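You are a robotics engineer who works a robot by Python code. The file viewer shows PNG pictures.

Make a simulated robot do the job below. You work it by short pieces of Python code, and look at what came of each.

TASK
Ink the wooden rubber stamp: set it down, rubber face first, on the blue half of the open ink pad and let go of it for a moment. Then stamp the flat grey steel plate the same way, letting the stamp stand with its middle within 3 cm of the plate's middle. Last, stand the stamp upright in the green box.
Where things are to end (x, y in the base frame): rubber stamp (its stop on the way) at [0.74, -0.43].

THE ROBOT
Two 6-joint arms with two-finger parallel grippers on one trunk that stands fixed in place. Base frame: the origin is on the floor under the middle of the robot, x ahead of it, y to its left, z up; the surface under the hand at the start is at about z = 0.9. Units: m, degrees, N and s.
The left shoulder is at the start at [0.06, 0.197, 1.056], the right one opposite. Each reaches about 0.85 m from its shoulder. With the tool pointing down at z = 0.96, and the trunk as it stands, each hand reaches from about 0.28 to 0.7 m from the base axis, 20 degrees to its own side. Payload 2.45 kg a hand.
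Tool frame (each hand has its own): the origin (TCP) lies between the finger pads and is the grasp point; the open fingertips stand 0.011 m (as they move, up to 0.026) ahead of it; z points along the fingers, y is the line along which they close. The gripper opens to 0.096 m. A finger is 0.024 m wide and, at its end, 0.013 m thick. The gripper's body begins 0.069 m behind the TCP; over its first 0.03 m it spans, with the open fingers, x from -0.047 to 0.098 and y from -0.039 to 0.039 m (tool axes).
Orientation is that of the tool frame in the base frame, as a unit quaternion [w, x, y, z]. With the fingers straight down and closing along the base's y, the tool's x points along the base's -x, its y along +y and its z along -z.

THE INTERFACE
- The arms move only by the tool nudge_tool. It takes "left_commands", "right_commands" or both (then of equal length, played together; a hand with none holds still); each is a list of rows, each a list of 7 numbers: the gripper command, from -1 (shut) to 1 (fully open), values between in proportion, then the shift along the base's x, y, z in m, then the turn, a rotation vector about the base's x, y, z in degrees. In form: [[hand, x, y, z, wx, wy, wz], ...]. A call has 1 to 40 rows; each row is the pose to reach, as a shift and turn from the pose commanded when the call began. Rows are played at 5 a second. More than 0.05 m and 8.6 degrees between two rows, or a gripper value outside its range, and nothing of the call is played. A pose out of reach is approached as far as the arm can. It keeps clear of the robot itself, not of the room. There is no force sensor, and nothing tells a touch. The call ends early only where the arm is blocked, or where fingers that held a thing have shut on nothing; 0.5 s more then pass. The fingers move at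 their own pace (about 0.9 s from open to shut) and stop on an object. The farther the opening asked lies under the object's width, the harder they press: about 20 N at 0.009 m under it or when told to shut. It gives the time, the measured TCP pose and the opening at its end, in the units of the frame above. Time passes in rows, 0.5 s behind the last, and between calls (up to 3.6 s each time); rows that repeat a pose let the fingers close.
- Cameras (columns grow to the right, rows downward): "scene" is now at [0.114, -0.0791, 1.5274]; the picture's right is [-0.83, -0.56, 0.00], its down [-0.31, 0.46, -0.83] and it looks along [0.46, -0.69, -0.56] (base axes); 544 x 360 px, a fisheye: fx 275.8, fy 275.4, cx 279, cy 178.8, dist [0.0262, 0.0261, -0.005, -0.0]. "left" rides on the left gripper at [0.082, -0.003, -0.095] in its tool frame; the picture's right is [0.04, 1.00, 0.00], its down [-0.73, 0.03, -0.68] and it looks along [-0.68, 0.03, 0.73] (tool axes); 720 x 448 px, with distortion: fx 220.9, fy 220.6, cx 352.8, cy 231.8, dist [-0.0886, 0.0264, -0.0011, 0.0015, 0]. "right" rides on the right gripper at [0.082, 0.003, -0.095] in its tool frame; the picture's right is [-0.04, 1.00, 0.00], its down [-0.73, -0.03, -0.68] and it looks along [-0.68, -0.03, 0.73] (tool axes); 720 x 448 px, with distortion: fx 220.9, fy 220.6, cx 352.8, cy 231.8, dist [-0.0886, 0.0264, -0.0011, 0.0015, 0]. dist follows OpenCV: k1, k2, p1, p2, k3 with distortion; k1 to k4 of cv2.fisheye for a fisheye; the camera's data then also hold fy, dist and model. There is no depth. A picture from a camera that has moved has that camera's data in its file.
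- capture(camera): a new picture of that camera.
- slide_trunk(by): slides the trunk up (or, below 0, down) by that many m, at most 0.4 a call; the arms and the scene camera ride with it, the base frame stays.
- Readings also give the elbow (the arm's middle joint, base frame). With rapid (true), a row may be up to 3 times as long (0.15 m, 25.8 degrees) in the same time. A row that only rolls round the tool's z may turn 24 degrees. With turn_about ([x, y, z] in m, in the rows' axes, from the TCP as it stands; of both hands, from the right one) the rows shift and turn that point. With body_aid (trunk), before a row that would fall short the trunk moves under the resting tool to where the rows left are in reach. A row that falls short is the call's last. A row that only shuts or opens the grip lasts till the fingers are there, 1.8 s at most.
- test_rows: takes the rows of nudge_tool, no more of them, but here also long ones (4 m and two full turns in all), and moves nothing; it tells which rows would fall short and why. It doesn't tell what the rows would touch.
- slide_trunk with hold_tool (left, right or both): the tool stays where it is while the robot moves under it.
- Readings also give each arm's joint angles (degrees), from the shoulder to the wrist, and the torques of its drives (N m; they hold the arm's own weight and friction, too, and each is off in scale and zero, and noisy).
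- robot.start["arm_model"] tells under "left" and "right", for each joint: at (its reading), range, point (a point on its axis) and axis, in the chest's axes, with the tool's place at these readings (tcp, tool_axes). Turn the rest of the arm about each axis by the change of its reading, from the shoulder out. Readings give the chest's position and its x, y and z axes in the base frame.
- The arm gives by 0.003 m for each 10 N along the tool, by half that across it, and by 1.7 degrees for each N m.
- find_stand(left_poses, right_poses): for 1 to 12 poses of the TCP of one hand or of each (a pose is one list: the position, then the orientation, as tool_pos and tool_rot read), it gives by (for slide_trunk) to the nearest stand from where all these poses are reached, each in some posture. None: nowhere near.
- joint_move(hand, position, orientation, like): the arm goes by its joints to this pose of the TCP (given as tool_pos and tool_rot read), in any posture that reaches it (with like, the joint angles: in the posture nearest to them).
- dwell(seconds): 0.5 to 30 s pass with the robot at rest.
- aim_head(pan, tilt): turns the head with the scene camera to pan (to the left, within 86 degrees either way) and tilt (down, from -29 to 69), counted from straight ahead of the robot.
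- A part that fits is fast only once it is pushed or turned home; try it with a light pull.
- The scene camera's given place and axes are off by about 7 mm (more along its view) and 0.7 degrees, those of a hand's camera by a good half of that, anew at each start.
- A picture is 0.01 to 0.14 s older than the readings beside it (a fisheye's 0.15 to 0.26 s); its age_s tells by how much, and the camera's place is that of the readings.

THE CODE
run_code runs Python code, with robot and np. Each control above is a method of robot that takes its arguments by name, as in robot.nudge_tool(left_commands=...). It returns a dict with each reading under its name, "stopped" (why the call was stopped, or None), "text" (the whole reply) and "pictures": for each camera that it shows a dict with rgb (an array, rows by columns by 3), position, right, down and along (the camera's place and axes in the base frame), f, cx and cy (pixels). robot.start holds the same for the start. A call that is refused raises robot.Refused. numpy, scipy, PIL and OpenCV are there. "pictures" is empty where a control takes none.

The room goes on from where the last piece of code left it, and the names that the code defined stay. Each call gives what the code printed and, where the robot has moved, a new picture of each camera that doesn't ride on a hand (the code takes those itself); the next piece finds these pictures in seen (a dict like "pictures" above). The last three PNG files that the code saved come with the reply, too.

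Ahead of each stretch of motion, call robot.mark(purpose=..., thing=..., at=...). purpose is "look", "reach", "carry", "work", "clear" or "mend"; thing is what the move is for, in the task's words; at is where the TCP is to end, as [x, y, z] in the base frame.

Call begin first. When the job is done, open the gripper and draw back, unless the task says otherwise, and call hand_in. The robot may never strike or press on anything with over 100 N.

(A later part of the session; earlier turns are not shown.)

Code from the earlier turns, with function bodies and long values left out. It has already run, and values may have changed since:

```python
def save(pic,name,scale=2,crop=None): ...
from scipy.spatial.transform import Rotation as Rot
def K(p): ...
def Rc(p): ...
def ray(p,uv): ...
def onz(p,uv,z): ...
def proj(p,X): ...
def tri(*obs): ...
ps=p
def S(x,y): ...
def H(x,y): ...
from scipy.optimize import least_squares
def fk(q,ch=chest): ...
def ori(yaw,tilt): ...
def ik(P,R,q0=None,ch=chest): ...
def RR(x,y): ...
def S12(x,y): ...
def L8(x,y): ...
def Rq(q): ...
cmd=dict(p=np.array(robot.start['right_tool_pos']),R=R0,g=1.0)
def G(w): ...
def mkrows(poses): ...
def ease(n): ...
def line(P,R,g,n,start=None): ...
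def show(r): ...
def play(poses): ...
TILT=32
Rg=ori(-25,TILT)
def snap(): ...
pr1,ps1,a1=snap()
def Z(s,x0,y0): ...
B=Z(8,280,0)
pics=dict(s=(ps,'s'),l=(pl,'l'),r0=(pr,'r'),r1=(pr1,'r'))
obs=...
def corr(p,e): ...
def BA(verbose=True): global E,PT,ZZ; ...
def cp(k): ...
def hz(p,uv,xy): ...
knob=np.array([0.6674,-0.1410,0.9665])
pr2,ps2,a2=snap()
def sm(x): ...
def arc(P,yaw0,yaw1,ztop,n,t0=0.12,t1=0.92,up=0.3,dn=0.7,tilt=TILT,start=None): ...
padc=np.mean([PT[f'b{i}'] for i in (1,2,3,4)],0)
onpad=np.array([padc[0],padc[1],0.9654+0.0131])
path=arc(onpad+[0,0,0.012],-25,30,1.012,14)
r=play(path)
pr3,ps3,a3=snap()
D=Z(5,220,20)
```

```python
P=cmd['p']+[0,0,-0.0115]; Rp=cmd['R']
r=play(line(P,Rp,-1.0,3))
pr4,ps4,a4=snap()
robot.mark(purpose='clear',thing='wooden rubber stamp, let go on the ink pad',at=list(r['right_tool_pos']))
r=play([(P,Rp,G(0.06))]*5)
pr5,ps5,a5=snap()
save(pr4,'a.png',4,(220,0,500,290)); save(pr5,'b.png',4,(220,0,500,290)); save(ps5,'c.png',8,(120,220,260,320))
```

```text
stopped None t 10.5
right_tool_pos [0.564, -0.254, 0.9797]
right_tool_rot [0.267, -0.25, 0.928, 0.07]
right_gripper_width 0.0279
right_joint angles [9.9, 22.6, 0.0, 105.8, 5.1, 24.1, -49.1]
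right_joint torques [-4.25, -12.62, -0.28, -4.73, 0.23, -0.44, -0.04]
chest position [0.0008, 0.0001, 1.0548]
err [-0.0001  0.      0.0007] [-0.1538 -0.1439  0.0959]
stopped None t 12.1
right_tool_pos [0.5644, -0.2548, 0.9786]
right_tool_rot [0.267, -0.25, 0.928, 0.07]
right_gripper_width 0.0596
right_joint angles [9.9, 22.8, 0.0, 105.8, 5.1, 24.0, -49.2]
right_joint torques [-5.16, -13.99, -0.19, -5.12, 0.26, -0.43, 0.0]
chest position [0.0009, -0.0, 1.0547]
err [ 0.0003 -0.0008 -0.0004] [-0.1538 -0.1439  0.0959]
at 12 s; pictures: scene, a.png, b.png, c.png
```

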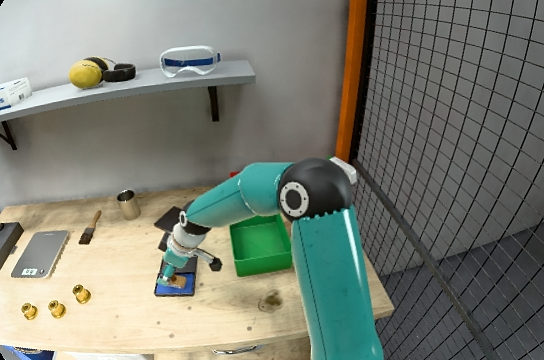

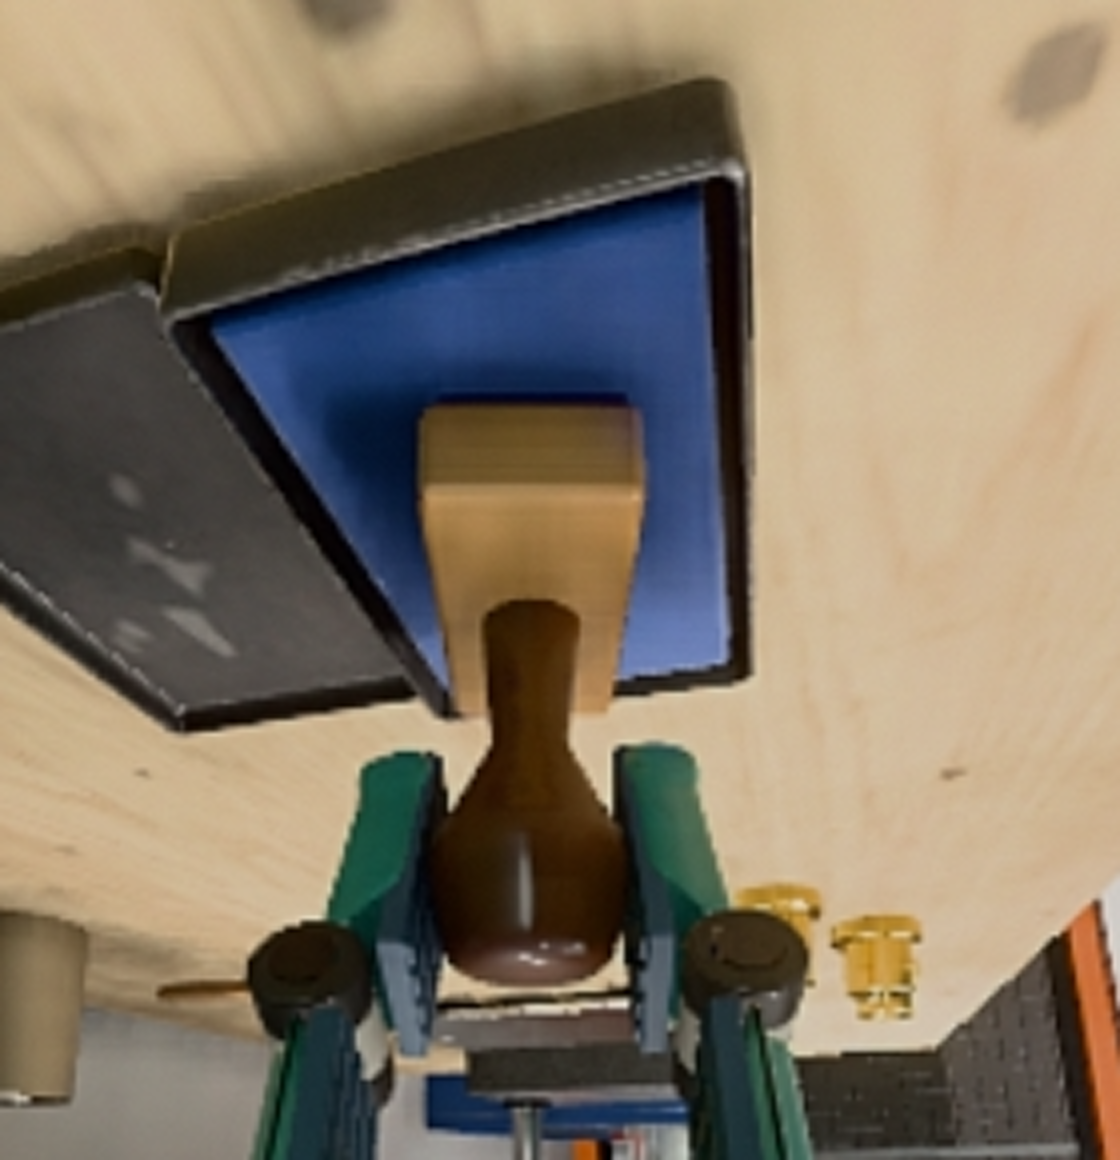

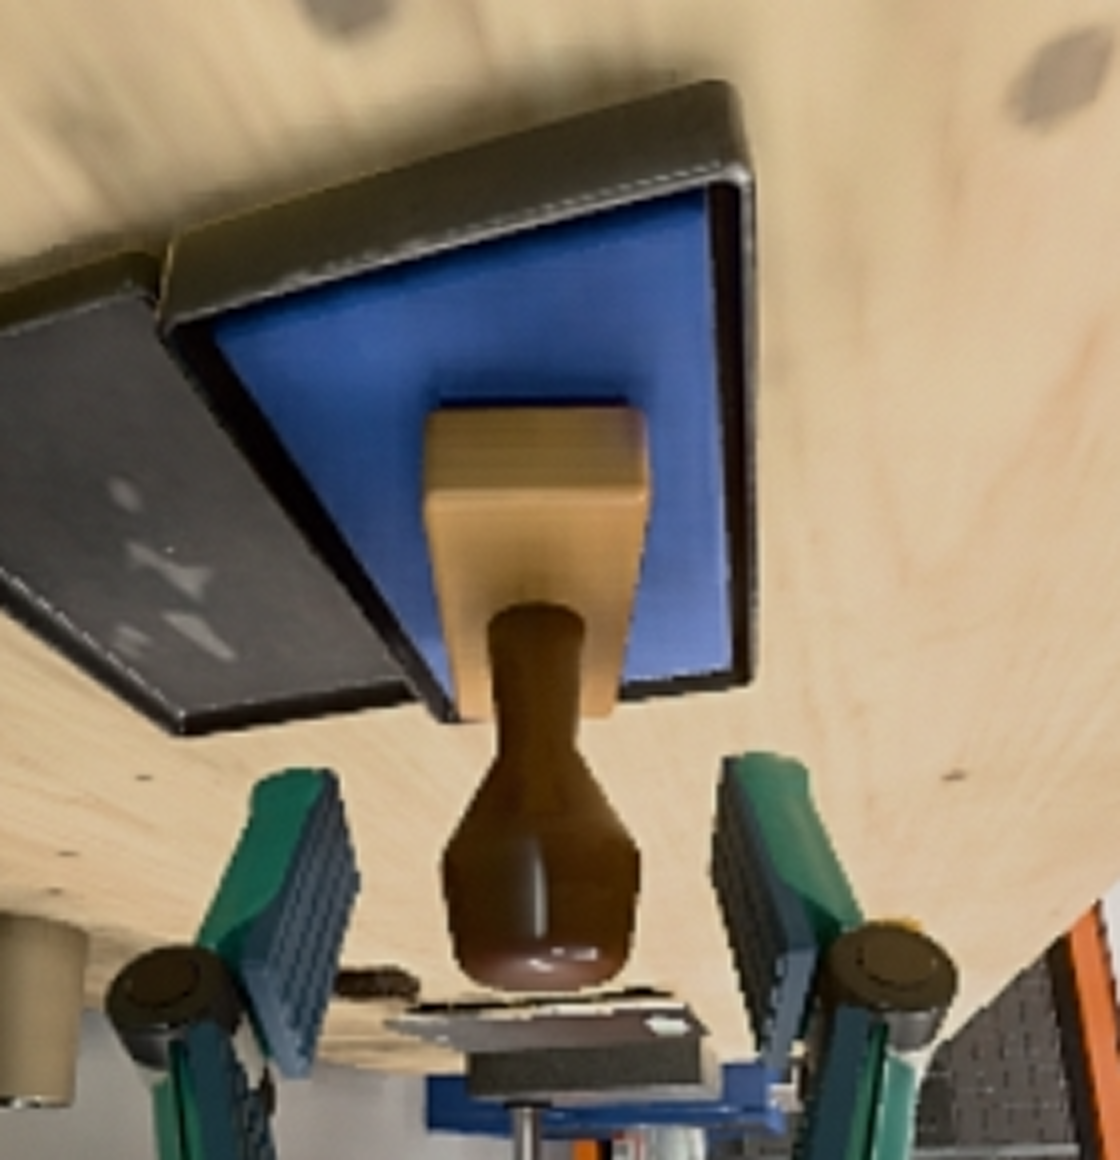

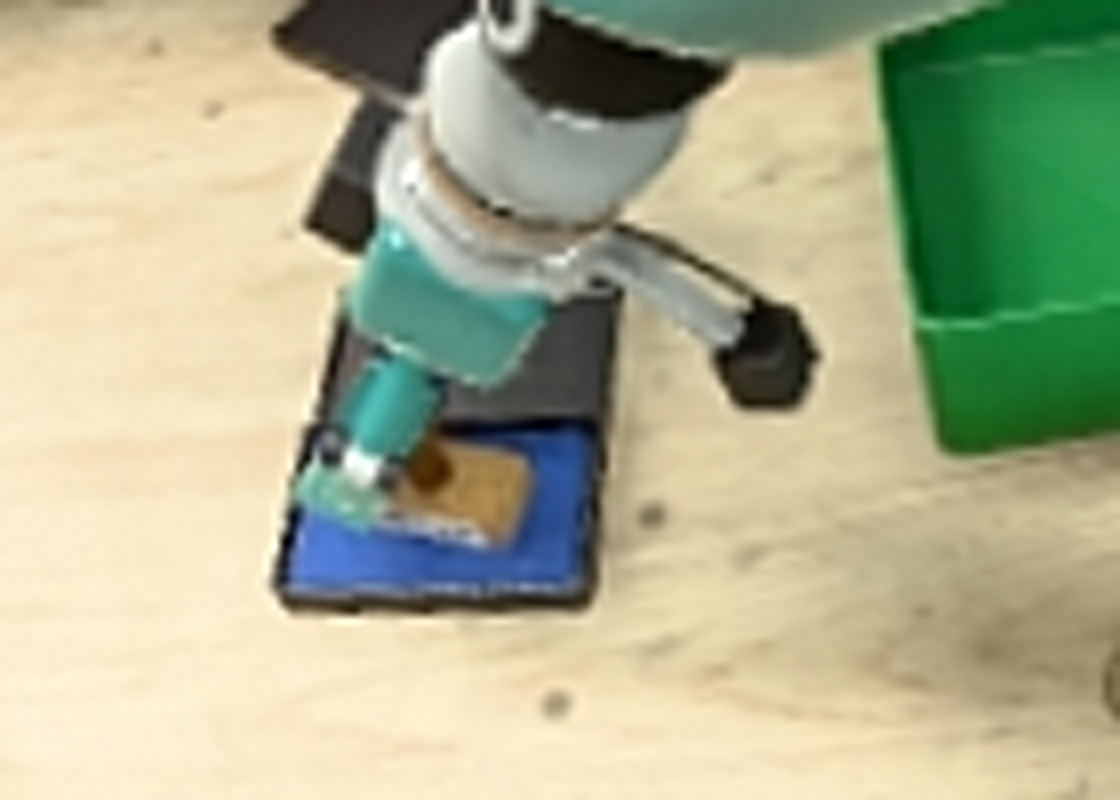

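```python
onplate=np.array([0.744,-0.429,0.9755])
path=arc(onplate+[0,0,0.012],30,-17,1.015,15)
print(robot.test_rows(right_commands=mkrows(path+[(onplate-[0,0,0.003],ori(-17,TILT),-1)]))['text'])
robot.mark(purpose='reach',thing='wooden rubber stamp',at=P.tolist())
r=play([(P,Rp,G(0.06))]*2+[(P,Rp,-1.0)])
zgrip=r['right_tool_pos'][2]
pr6,ps6,a6=snap()
if 0.024<r['right_gripper_width']<0.031:
    robot.mark(purpose='carry',thing='wooden rubber stamp to the grey steel plate',at=onplate.tolist())
    r=play(path)
pr7,ps7,a7=snap()
save(pr6,'a.png',4,(220,0,500,290)); save(pr7,'b.png',4,(220,0,500,290)); save(pr7,'c.png',2)
```

```text
every row is in reach
stopped None t 13.4
right_tool_pos [0.5629, -0.2531, 0.9784]
right_tool_rot [0.266, -0.251, 0.928, 0.071]
right_gripper_width 0.0279
right_joint angles [9.9, 22.8, 0.0, 105.9, 5.0, 24.0, -49.0]
right_joint torques [-5.16, -14.45, -0.13, -5.06, 0.28, -0.48, -0.02]
chest position [0.0009, -0.0, 1.0547]
err [-0.0012  0.0009 -0.0006] [-0.1064 -0.0171  0.2409]
stopped stopped in row 8 (right hand): the held thing left the tool; the commanded pose is now the measured one t 15.5
right_tool_pos [0.6495, -0.3384, 1.0147]
right_tool_rot [0.275, -0.061, 0.959, 0.02]
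right_gripper_width 0.0
right_joint angles [11.6, 31.4, 0.0, 80.7, -11.6, 34.2, -17.0]
right_joint torques [-6.09, -15.94, -0.39, -6.16, 0.07, -0.74, -0.02]
chest position [0.0005, 0.0001, 1.0548]
err [-0.0945  0.0906  0.0272] [ 0.2753 -0.0424 24.3582]
at 16 s; pictures: scene, a.png, b.png, c.png
```

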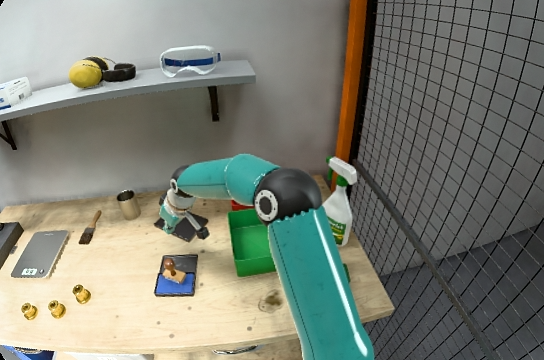

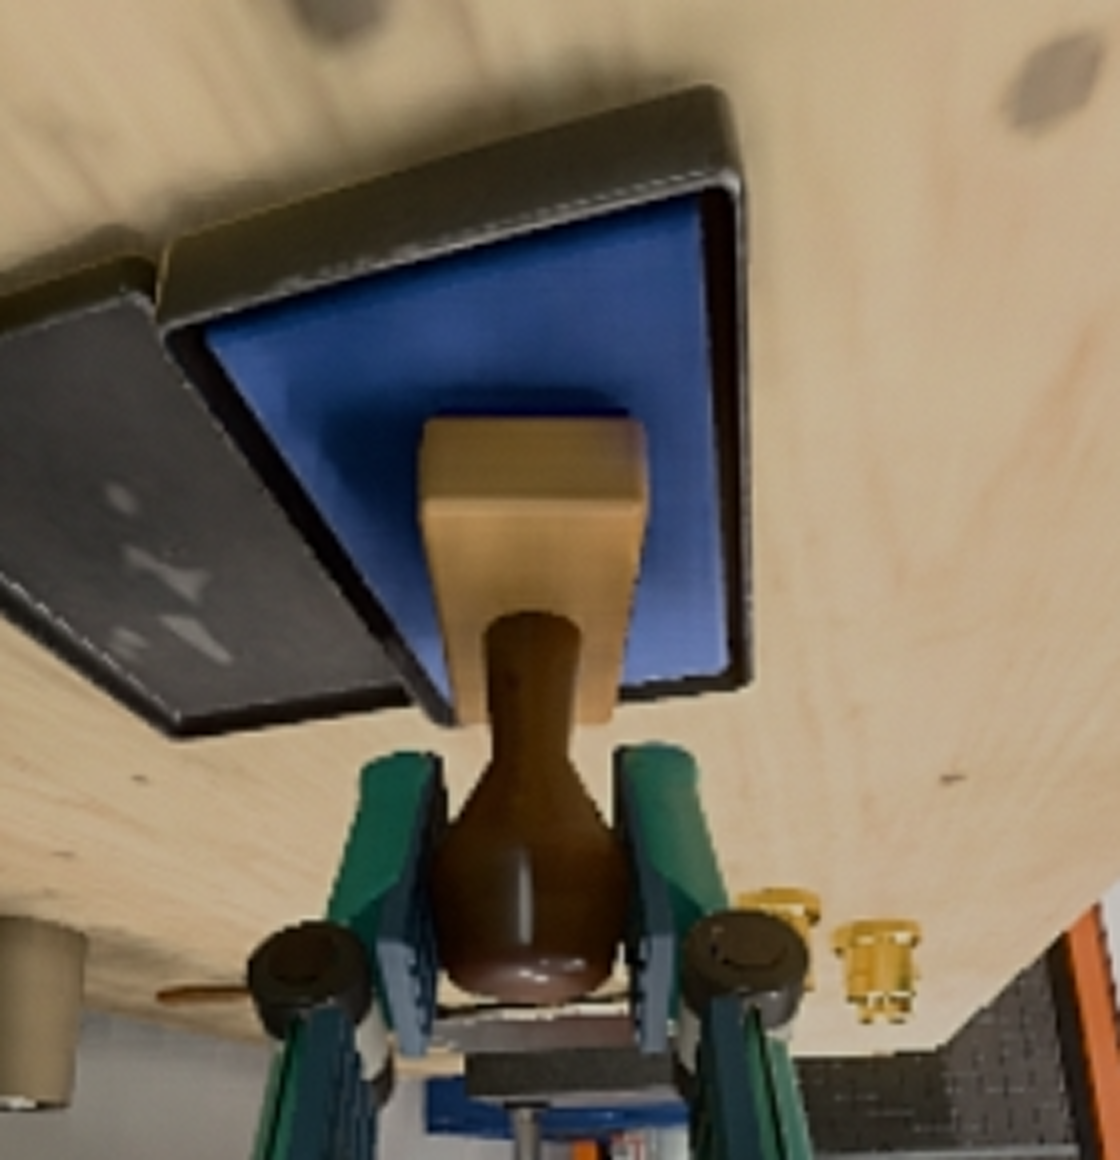

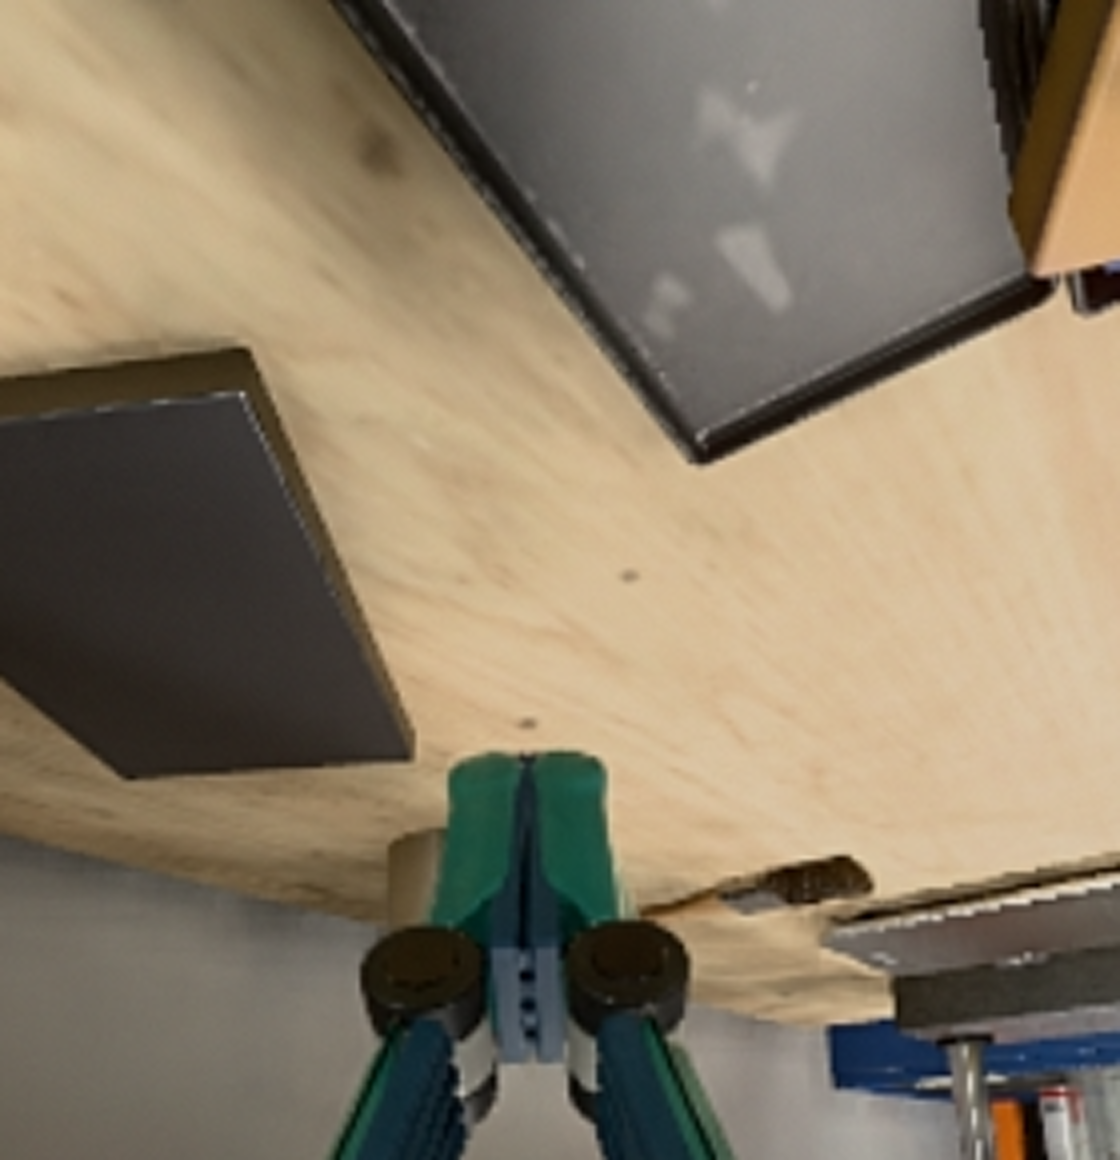

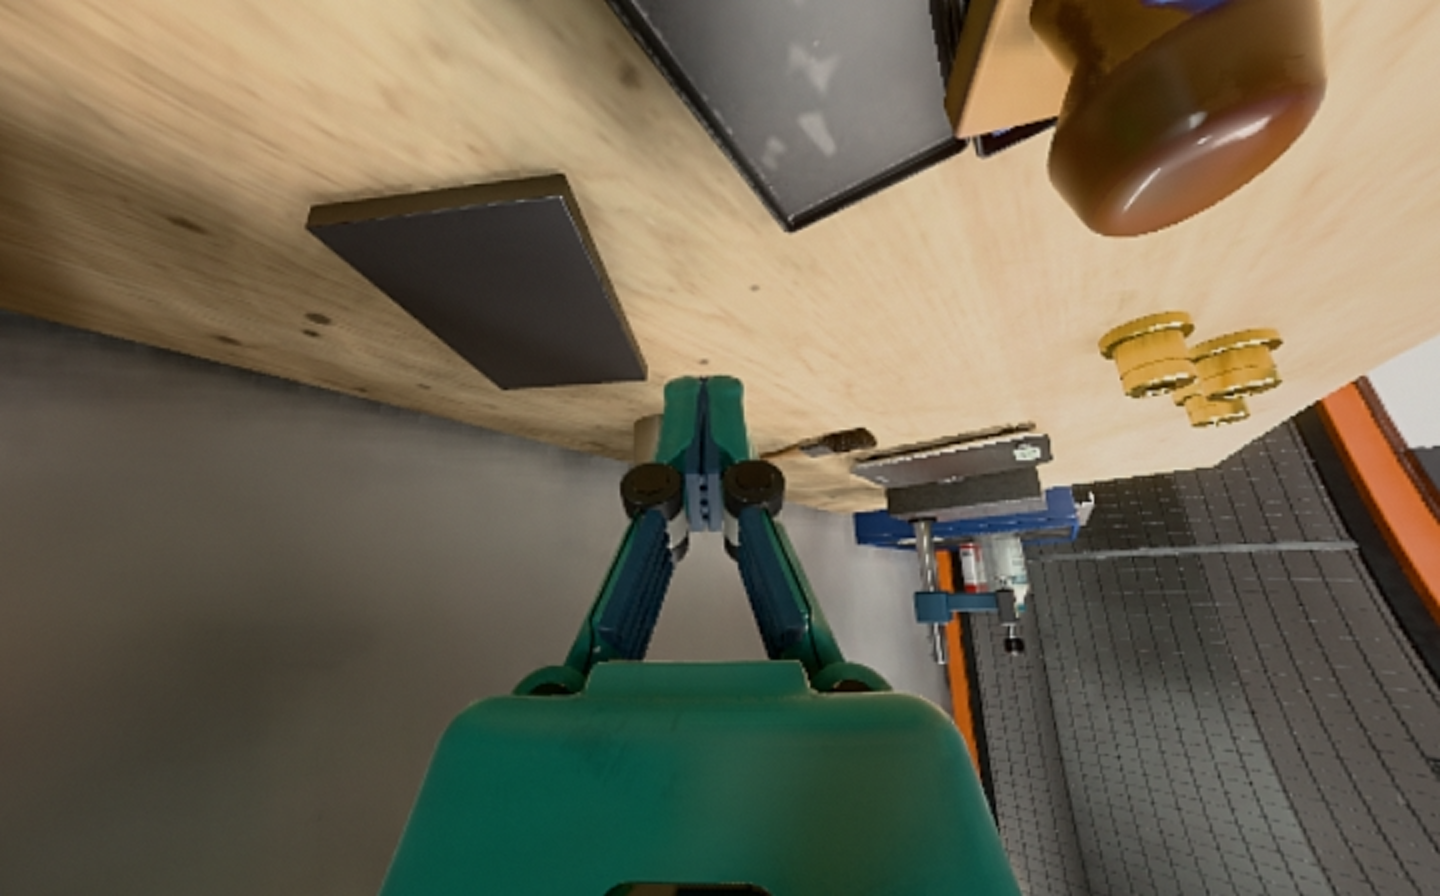

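```python
print(r['text'])
cmd['p']=np.array(r['right_tool_pos']);cmd['R']=Rq(r['right_tool_rot']);cmd['g']=-1.0
pr7,ps7,a7=snap()
pl7=robot.capture(camera='left')['pictures']['left']
save(ps7,'a.png',16,(140,240,215,305)); save(pr7,'b.png',5,(420,0,720,150)); save(pl7,'c.png',2)
print(pr7['position'])
```

```text
time_s: 15.5
left_tool_pos: [0.5337, 0.3202, 1.1058]
left_tool_rot: [0.0, 0.0, 1.0, 0.0]
left_gripper_width: 0.0958
left_joint angles: [2.6, 27.7, 0.0, 65.7, -20.1, 85.9, -1.2]
left_joint torques: [-4.22, -12.73, 0.23, -8.49, 0.07, 0.03, 0.05]
left_elbow: [0.2472, 0.3027, 1.3167]
right_tool_pos: [0.6495, -0.3384, 1.0147]
right_tool_rot: [0.275, -0.061, 0.959, 0.02]
right_gripper_width: 0.0
right_joint angles: [11.6, 31.4, 0.0, 80.7, -11.6, 34.2, -17.0]
right_joint torques: [-6.09, -15.94, -0.39, -6.16, 0.07, -0.74, -0.02]
right_elbow: [0.2608, -0.3253, 1.2943]
right joints allow a turn about the tool's z of: [190.0, -150.0]
trunk travel left (down, up): [-0.531, 0.059]
chest position: [0.0005, 0.0001, 1.0548]
chest axes: [[1.0, 0.0, -0.0002], [0.0, 1.0, -0.0001], [0.0002, 0.0001, 1.0]]
head pan, tilt: [-56.1, 34.0]
stopped in row 8 (right hand): the held thing left the tool; the commanded pose is now the measured one
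[ 0.5305 -0.3507  1.0514]
at 16 s; pictures: a.png, b.png, c.png
```

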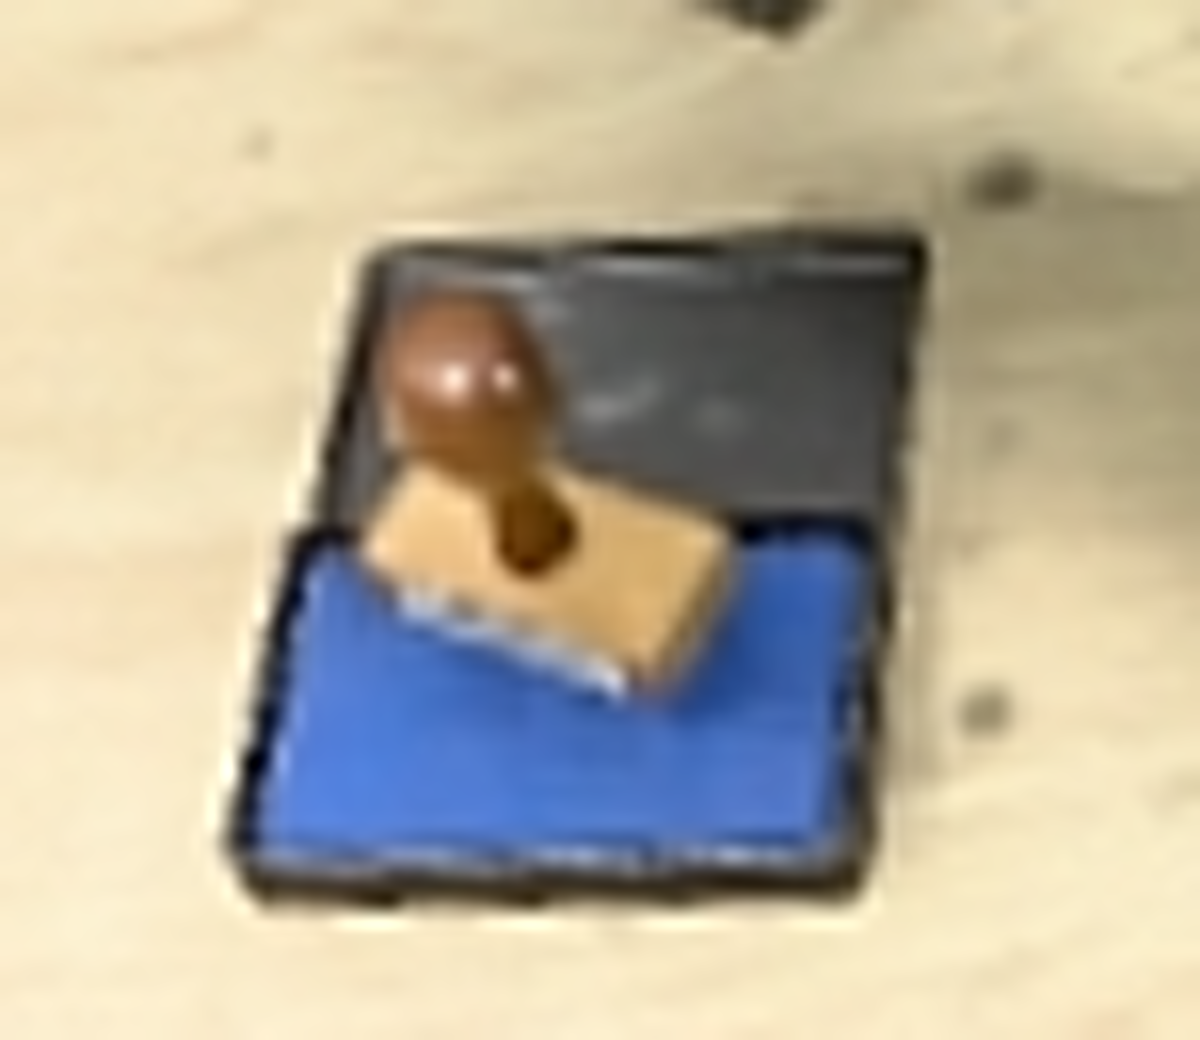

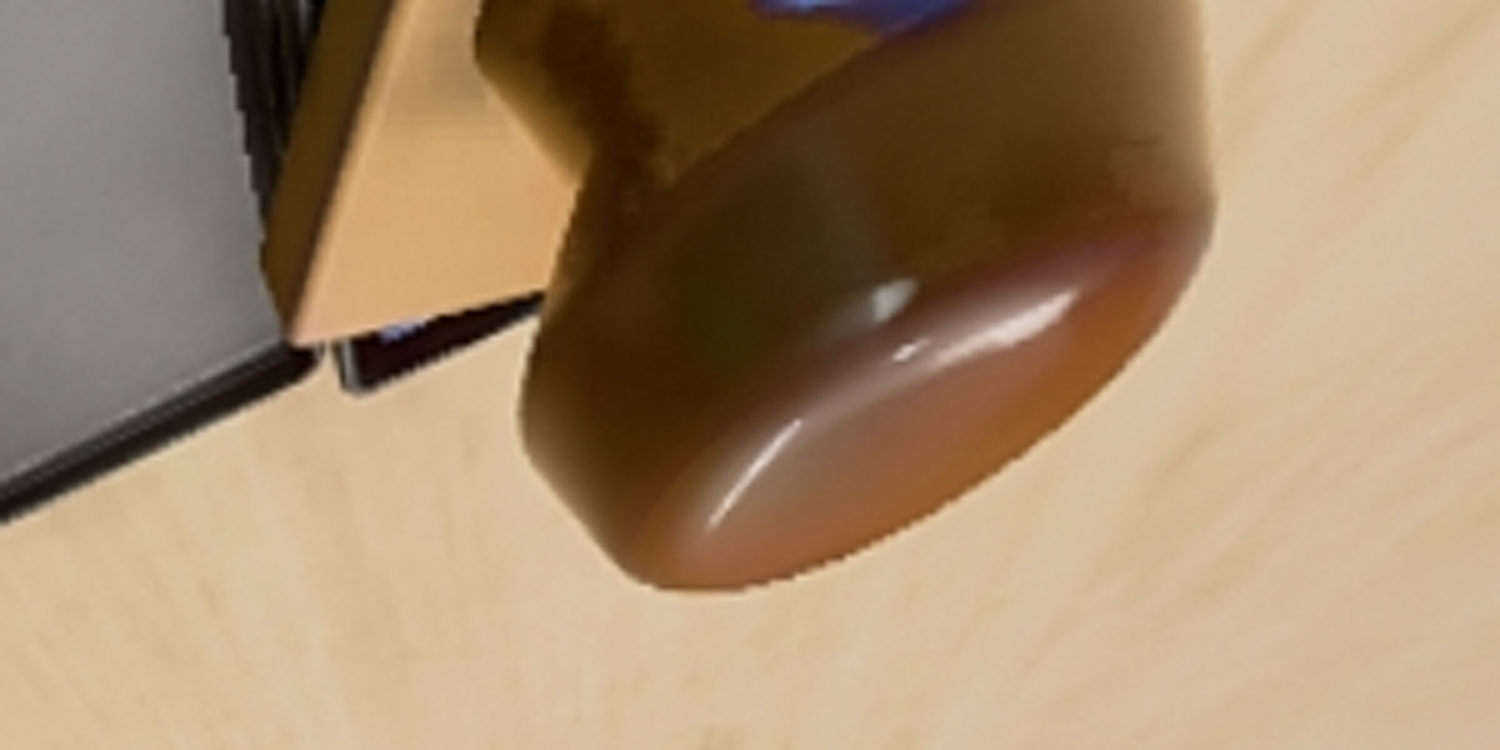

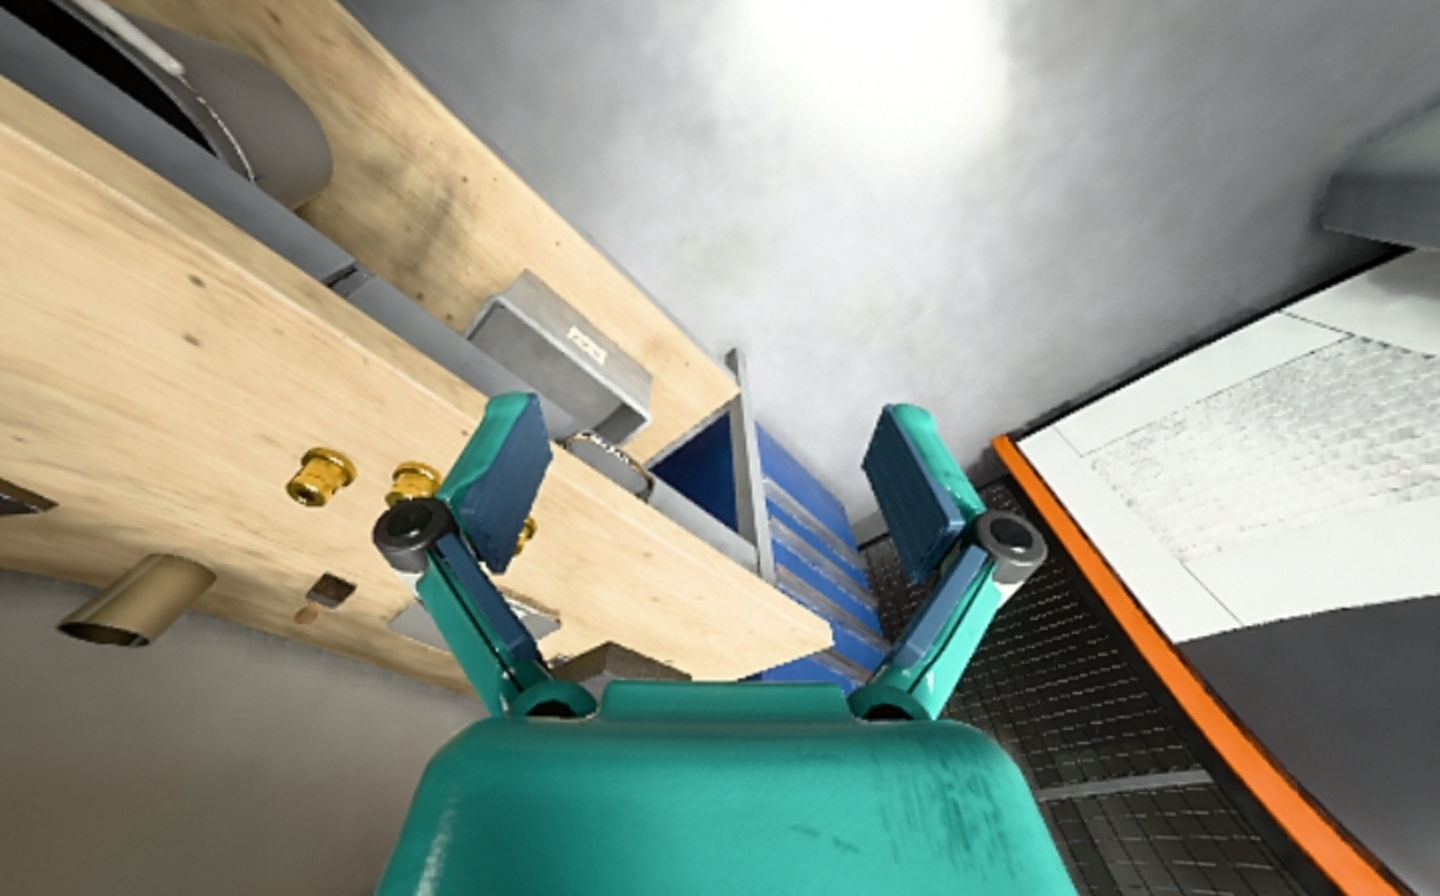

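```python
S16=Z(16,140,240);R5=Z(5,420,0)
cs=corr(ps7,E['s']);cr=corr(pr7,E['r'])
zt=ZZ['t']+0.0145
cn=[onz(cs,S16(*uv),zt) for uv in [(358,552),(645,662),(728,530)]];print(cn)
print('far corner',onz(cr,R5(295,345),zt))
print('neck',onz(cs,S16(537,538),zt),'mid',(cn[0]+cn[2])/2,'heading',np.degrees(np.arctan2(*(cn[0]-cn[1])[[1,0]])))
print('knob',onz(cs,S16(468,380),0.964+0.0145),' ref',onz(corr(ps,E['s']),S12(250,392),0.964))
print('top',tri((cs,S16(458,352)),(cr,R5(930,440))))
```

```text
[array([ 0.6005, -0.2425,  0.9337]), array([ 0.5436, -0.2602,  0.9337]), array([ 0.5531, -0.288 ,  0.9337])]
far corner [ 0.6102 -0.2681  0.9337]
neck [ 0.578  -0.2652  0.9337] mid [ 0.5768 -0.2652  0.9337] heading 17.294248751985414
knob [ 0.5766 -0.2643  0.9785]  ref [ 0.6679 -0.1384  0.964 ]
top (array([ 0.5718, -0.2626,  0.9912]), [0.0002, 0.0002])
at 16 s; pictures: none, as the robot has not moved
```

```python
knob2=np.array([0.5765,-0.2665,0.9795]);Rg2=ori(17,TILT)
pre2=knob2-0.055*Rg2.as_matrix()[:,2]
p0=cmd['p'].copy();r0=cmd['R'];rv=(Rg2*r0.inv()).as_rotvec();path=[]
for t in np.arange(1,9)/8:
    s=sm(t);q=p0+s*(pre2-p0);q[2]=p0[2]+(1.042-p0[2])*sm(t/0.35)+(pre2[2]-1.042)*sm((t-0.7)/0.3)
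    path.append((q,Rot.from_rotvec(rv*s)*r0,-1+(G(0.065)+1)*min(1,t*1.6)))
robot.mark(purpose='mend',thing='wooden rubber stamp',at=knob2.tolist())
r=play(path)
pr8,ps8,a8=snap()
save(pr8,'a.png',5,(220,0,500,270))
```

```text
stopped None t 17.4
right_tool_pos [0.5481, -0.2756, 1.0256]
right_tool_rot [0.275, -0.141, 0.95, 0.041]
right_gripper_width 0.0642
right_joint angles [7.9, 14.8, 0.0, 108.4, -9.7, 25.3, -22.7]
right_joint torques [-5.38, -12.49, -0.12, -5.13, 0.04, -0.7, 0.05]
chest position [0.0008, -0.0, 1.0547]
err [-0.0005 -0.0006 -0.0005] [ 0.1042 -0.2731 -0.1097]
at 17 s; pictures: scene, a.png
```

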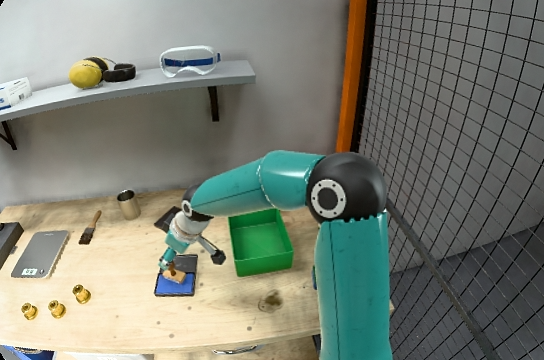

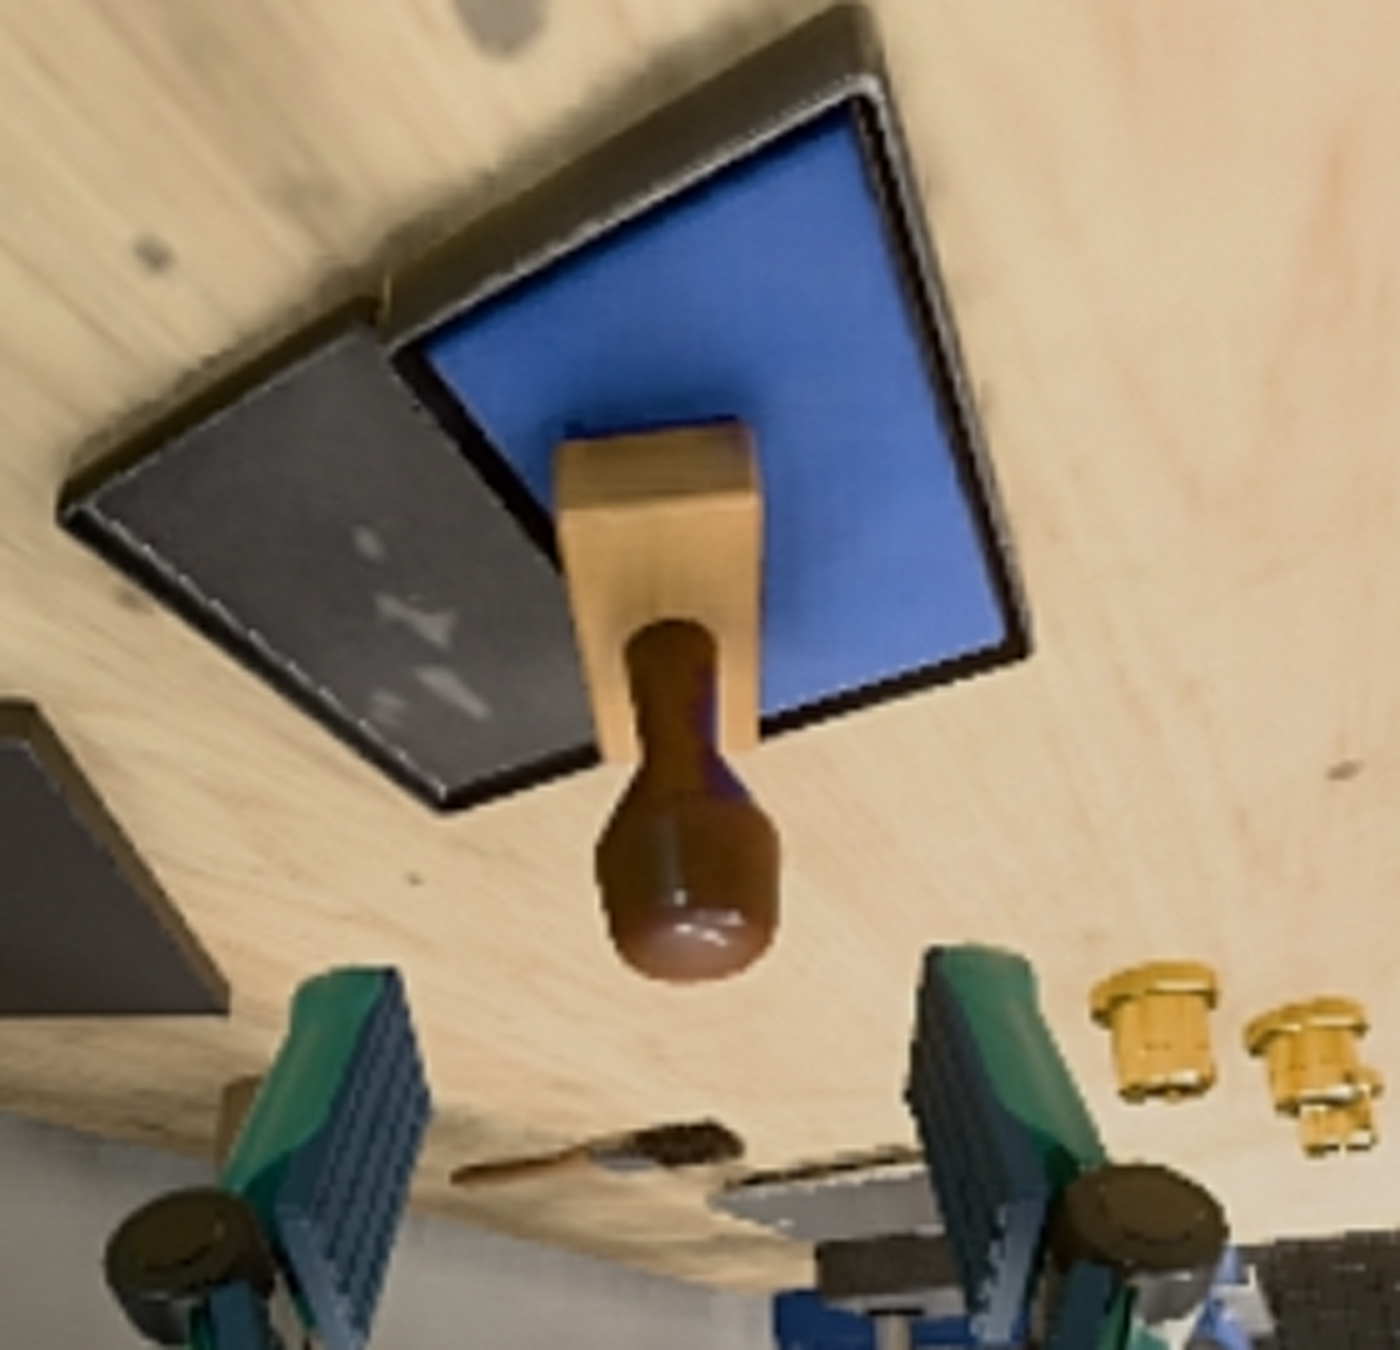

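```python
MP=dict(nl=(-.0293,.0147,.018),nr=(-.0293,-.0147,.018),fl=(.0293,.0147,.018),fr=(.0293,-.0147,.018),wide=(0,0,.0575),knob=(0,0,.063),bl=(-.0275,.013,0),br=(-.0275,-.013,0),neck=(0,0,0.0373))
def fitstamp(ob,x0):
    def f(x):
        R=Rot.from_euler('ZYX',x[3:],degrees=True)
        return np.concatenate([(proj(p,x[:3]+R.apply(MP[k]))[0]-uv)*w for p,k,uv,w in ob])
    s=least_squares(f,x0,x_scale=[.001]*3+[1]*3);print(s.x,'res',s.fun.round(1));return s.x
F=Z(5,220,0);c8=corr(pr8,E['r'])
ob=[(c8,'nl',F(760,492),1),(c8,'nr',F(556,511),1),(c8,'fl',F(757,750),1),(c8,'fr',F(605,763),1),(c8,'wide',F(688,858),1),(c8,'bl',F(738,417),1),(c8,'br',F(566,432),1),
 (cs,'fl',S16(358,552),1),(cs,'nl',S16(645,662),1),(cs,'nr',S16(728,530),1),(cs,'knob',S16(468,380),1),(cr,'fr',R5(295,345),.5)]
x8=fitstamp(ob,[.577,-.266,.916,17,0,0])
c1=corr(pr1,E['r']);c0=corr(ps,E['s'])
ob=[(c1,'nl',B(748,700),1),(c1,'nr',B(453,703),1),(c1,'fl',B(712,1090),1),(c1,'fr',B(480,1095),1),(c1,'wide',B(606,1215),1),(c1,'bl',B(722,582),1),(c1,'br',B(475,585),1),
 (c0,'nl',S12(278,622),1),(c0,'nr',S12(392,598),1),(c0,'fr',S12(366,400),1),(c0,'knob',S12(250,392),1)]
x1=fitstamp(ob,[.667,-.14,.9,-27,0,0])
for x in (x8,x1): print(x[:3]+Rot.from_euler('ZYX',x[3:],degrees=True).apply([0,0,.063]))
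```

```text
[ 0.5771 -0.2642  0.9149 18.3021 -1.6147 -2.2651] res [ 0.3  0.3 -0.3  0.7 -0.2  0.3 -0.5  0.5 -0.5 -0.6  0.2 -0.4 -0.2  0.2
 -0.3  0.7 -0.2  0.7 -0.2  0.5 -0.   1.   0.6 -0.8]
[  0.667   -0.1381   0.9026 -27.2564   0.0284   0.3007] res [ 0.3 -0.3 -0.1 -0.2 -0.2  0.   0.3 -0.2 -0.1  0.1  0.3  0.1 -0.4  0.1
 -0.1  0.3  0.4 -0.7  0.3 -0.4 -0.1 -0.1]
[ 0.5747 -0.2624  0.9778]
[ 0.6668 -0.1384  0.9656]
at 17 s; pictures: none, as the robot has not moved
```

```python
knob2=np.array([0.5764,-0.2640,0.9785])
Rg2=Rot.from_euler('ZYX',[17,-1.6,-2.5],degrees=True)*ori(0,TILT)
robot.mark(purpose='mend',thing='wooden rubber stamp',at=knob2.tolist())
r=play(line(knob2,Rg2,G(0.06),5)+[(knob2,Rg2,G(0.06)),(knob2,Rg2,-1.0)])
pr9,ps9,a9=snap()
save(pr9,'a.png',4,(220,0,500,290)); save(pr2,'b.png',4,(220,0,500,290))
```

```text
stopped None t 19.7
right_tool_pos [0.5777, -0.2643, 0.9782]
right_tool_rot [0.287, -0.148, 0.946, 0.022]
right_gripper_width 0.0284
right_joint angles [7.4, 22.7, 0.0, 108.3, -20.2, 16.1, -13.2]
right_joint torques [-5.41, -13.5, -0.14, -5.36, -0.03, -0.78, 0.06]
chest position [0.0009, -0.0, 1.0547]
err [ 0.0013 -0.0003 -0.0003] [-0.0499  0.2145  0.0988]
at 20 s; pictures: scene, a.png, b.png
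```

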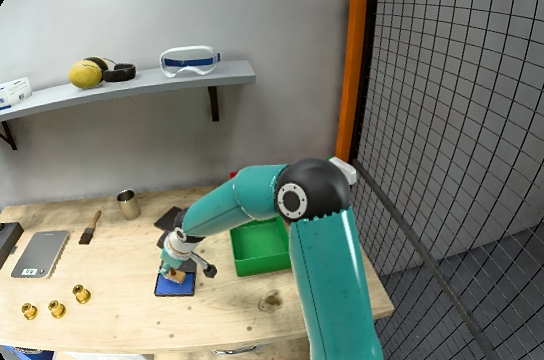

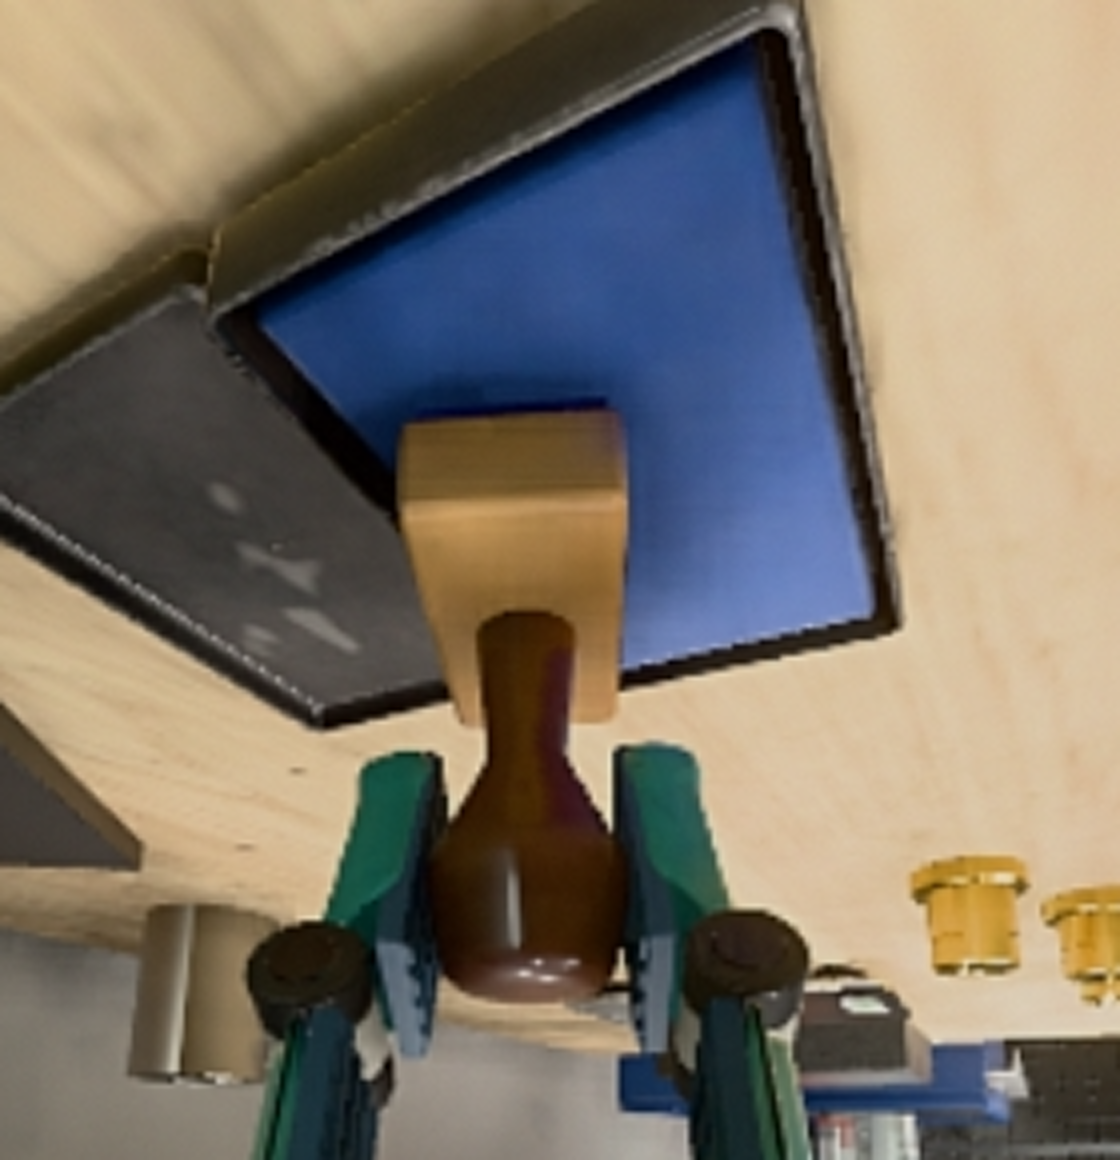

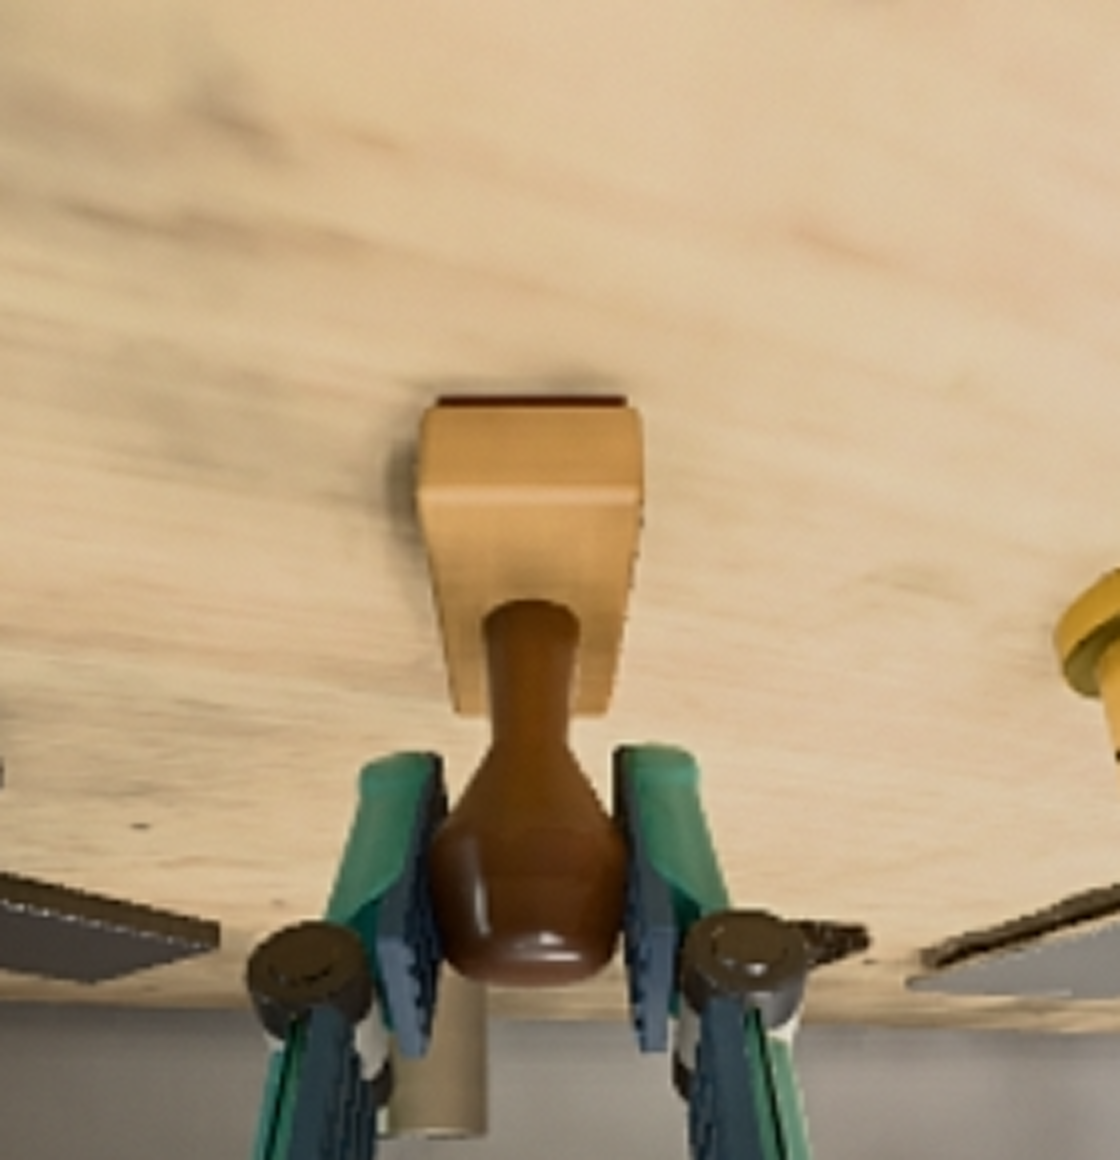

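```python
def arc2(P,R,ztop,n,t0=0.15,t1=0.95,up=0.3,dn=0.75):
    p0=cmd['p'].copy();r0=cmd['R'];rv=(R*r0.inv()).as_rotvec();P=np.array(P);out=[]
    for t in np.arange(1,n+1)/n:
        s=sm((t-t0)/(t1-t0));q=p0+s*(P-p0)
        q[2]=p0[2]+(ztop-p0[2])*sm(t/up)+(P[2]-ztop)*sm((t-dn)/(1-dn))
        out.append((q,Rot.from_rotvec(rv*s)*r0,-1.0))
    return out
onplate=np.array([0.744,-0.429,0.9748])
path=arc2(onplate+[0,0,0.012],ori(-17,TILT),1.005,17)
print(robot.test_rows(right_commands=mkrows(path))['text'])
robot.mark(purpose='carry',thing='wooden rubber stamp to the grey steel plate',at=onplate.tolist())
r=play(path)
pr10,ps10,a10=snap()
save(pr10,'a.png',4,(220,0,500,290)); save(pr10,'b.png',2)
```

```text
every row is in reach
stopped None t 23.5
right_tool_pos [0.7437, -0.4298, 0.9863]
right_tool_rot [0.272, 0.141, 0.951, -0.042]
right_gripper_width 0.0284
right_joint angles [14.2, 58.5, 0.0, 31.5, -22.1, 53.4, 4.6]
right_joint torques [-7.61, -22.16, -0.42, -6.14, 0.0, -0.79, 0.01]
chest position [0.0011, -0.0001, 1.0547]
err [-0.0003 -0.0008 -0.0005] [-0.1596  0.1012  0.0807]
at 24 s; pictures: scene, a.png, b.png
```

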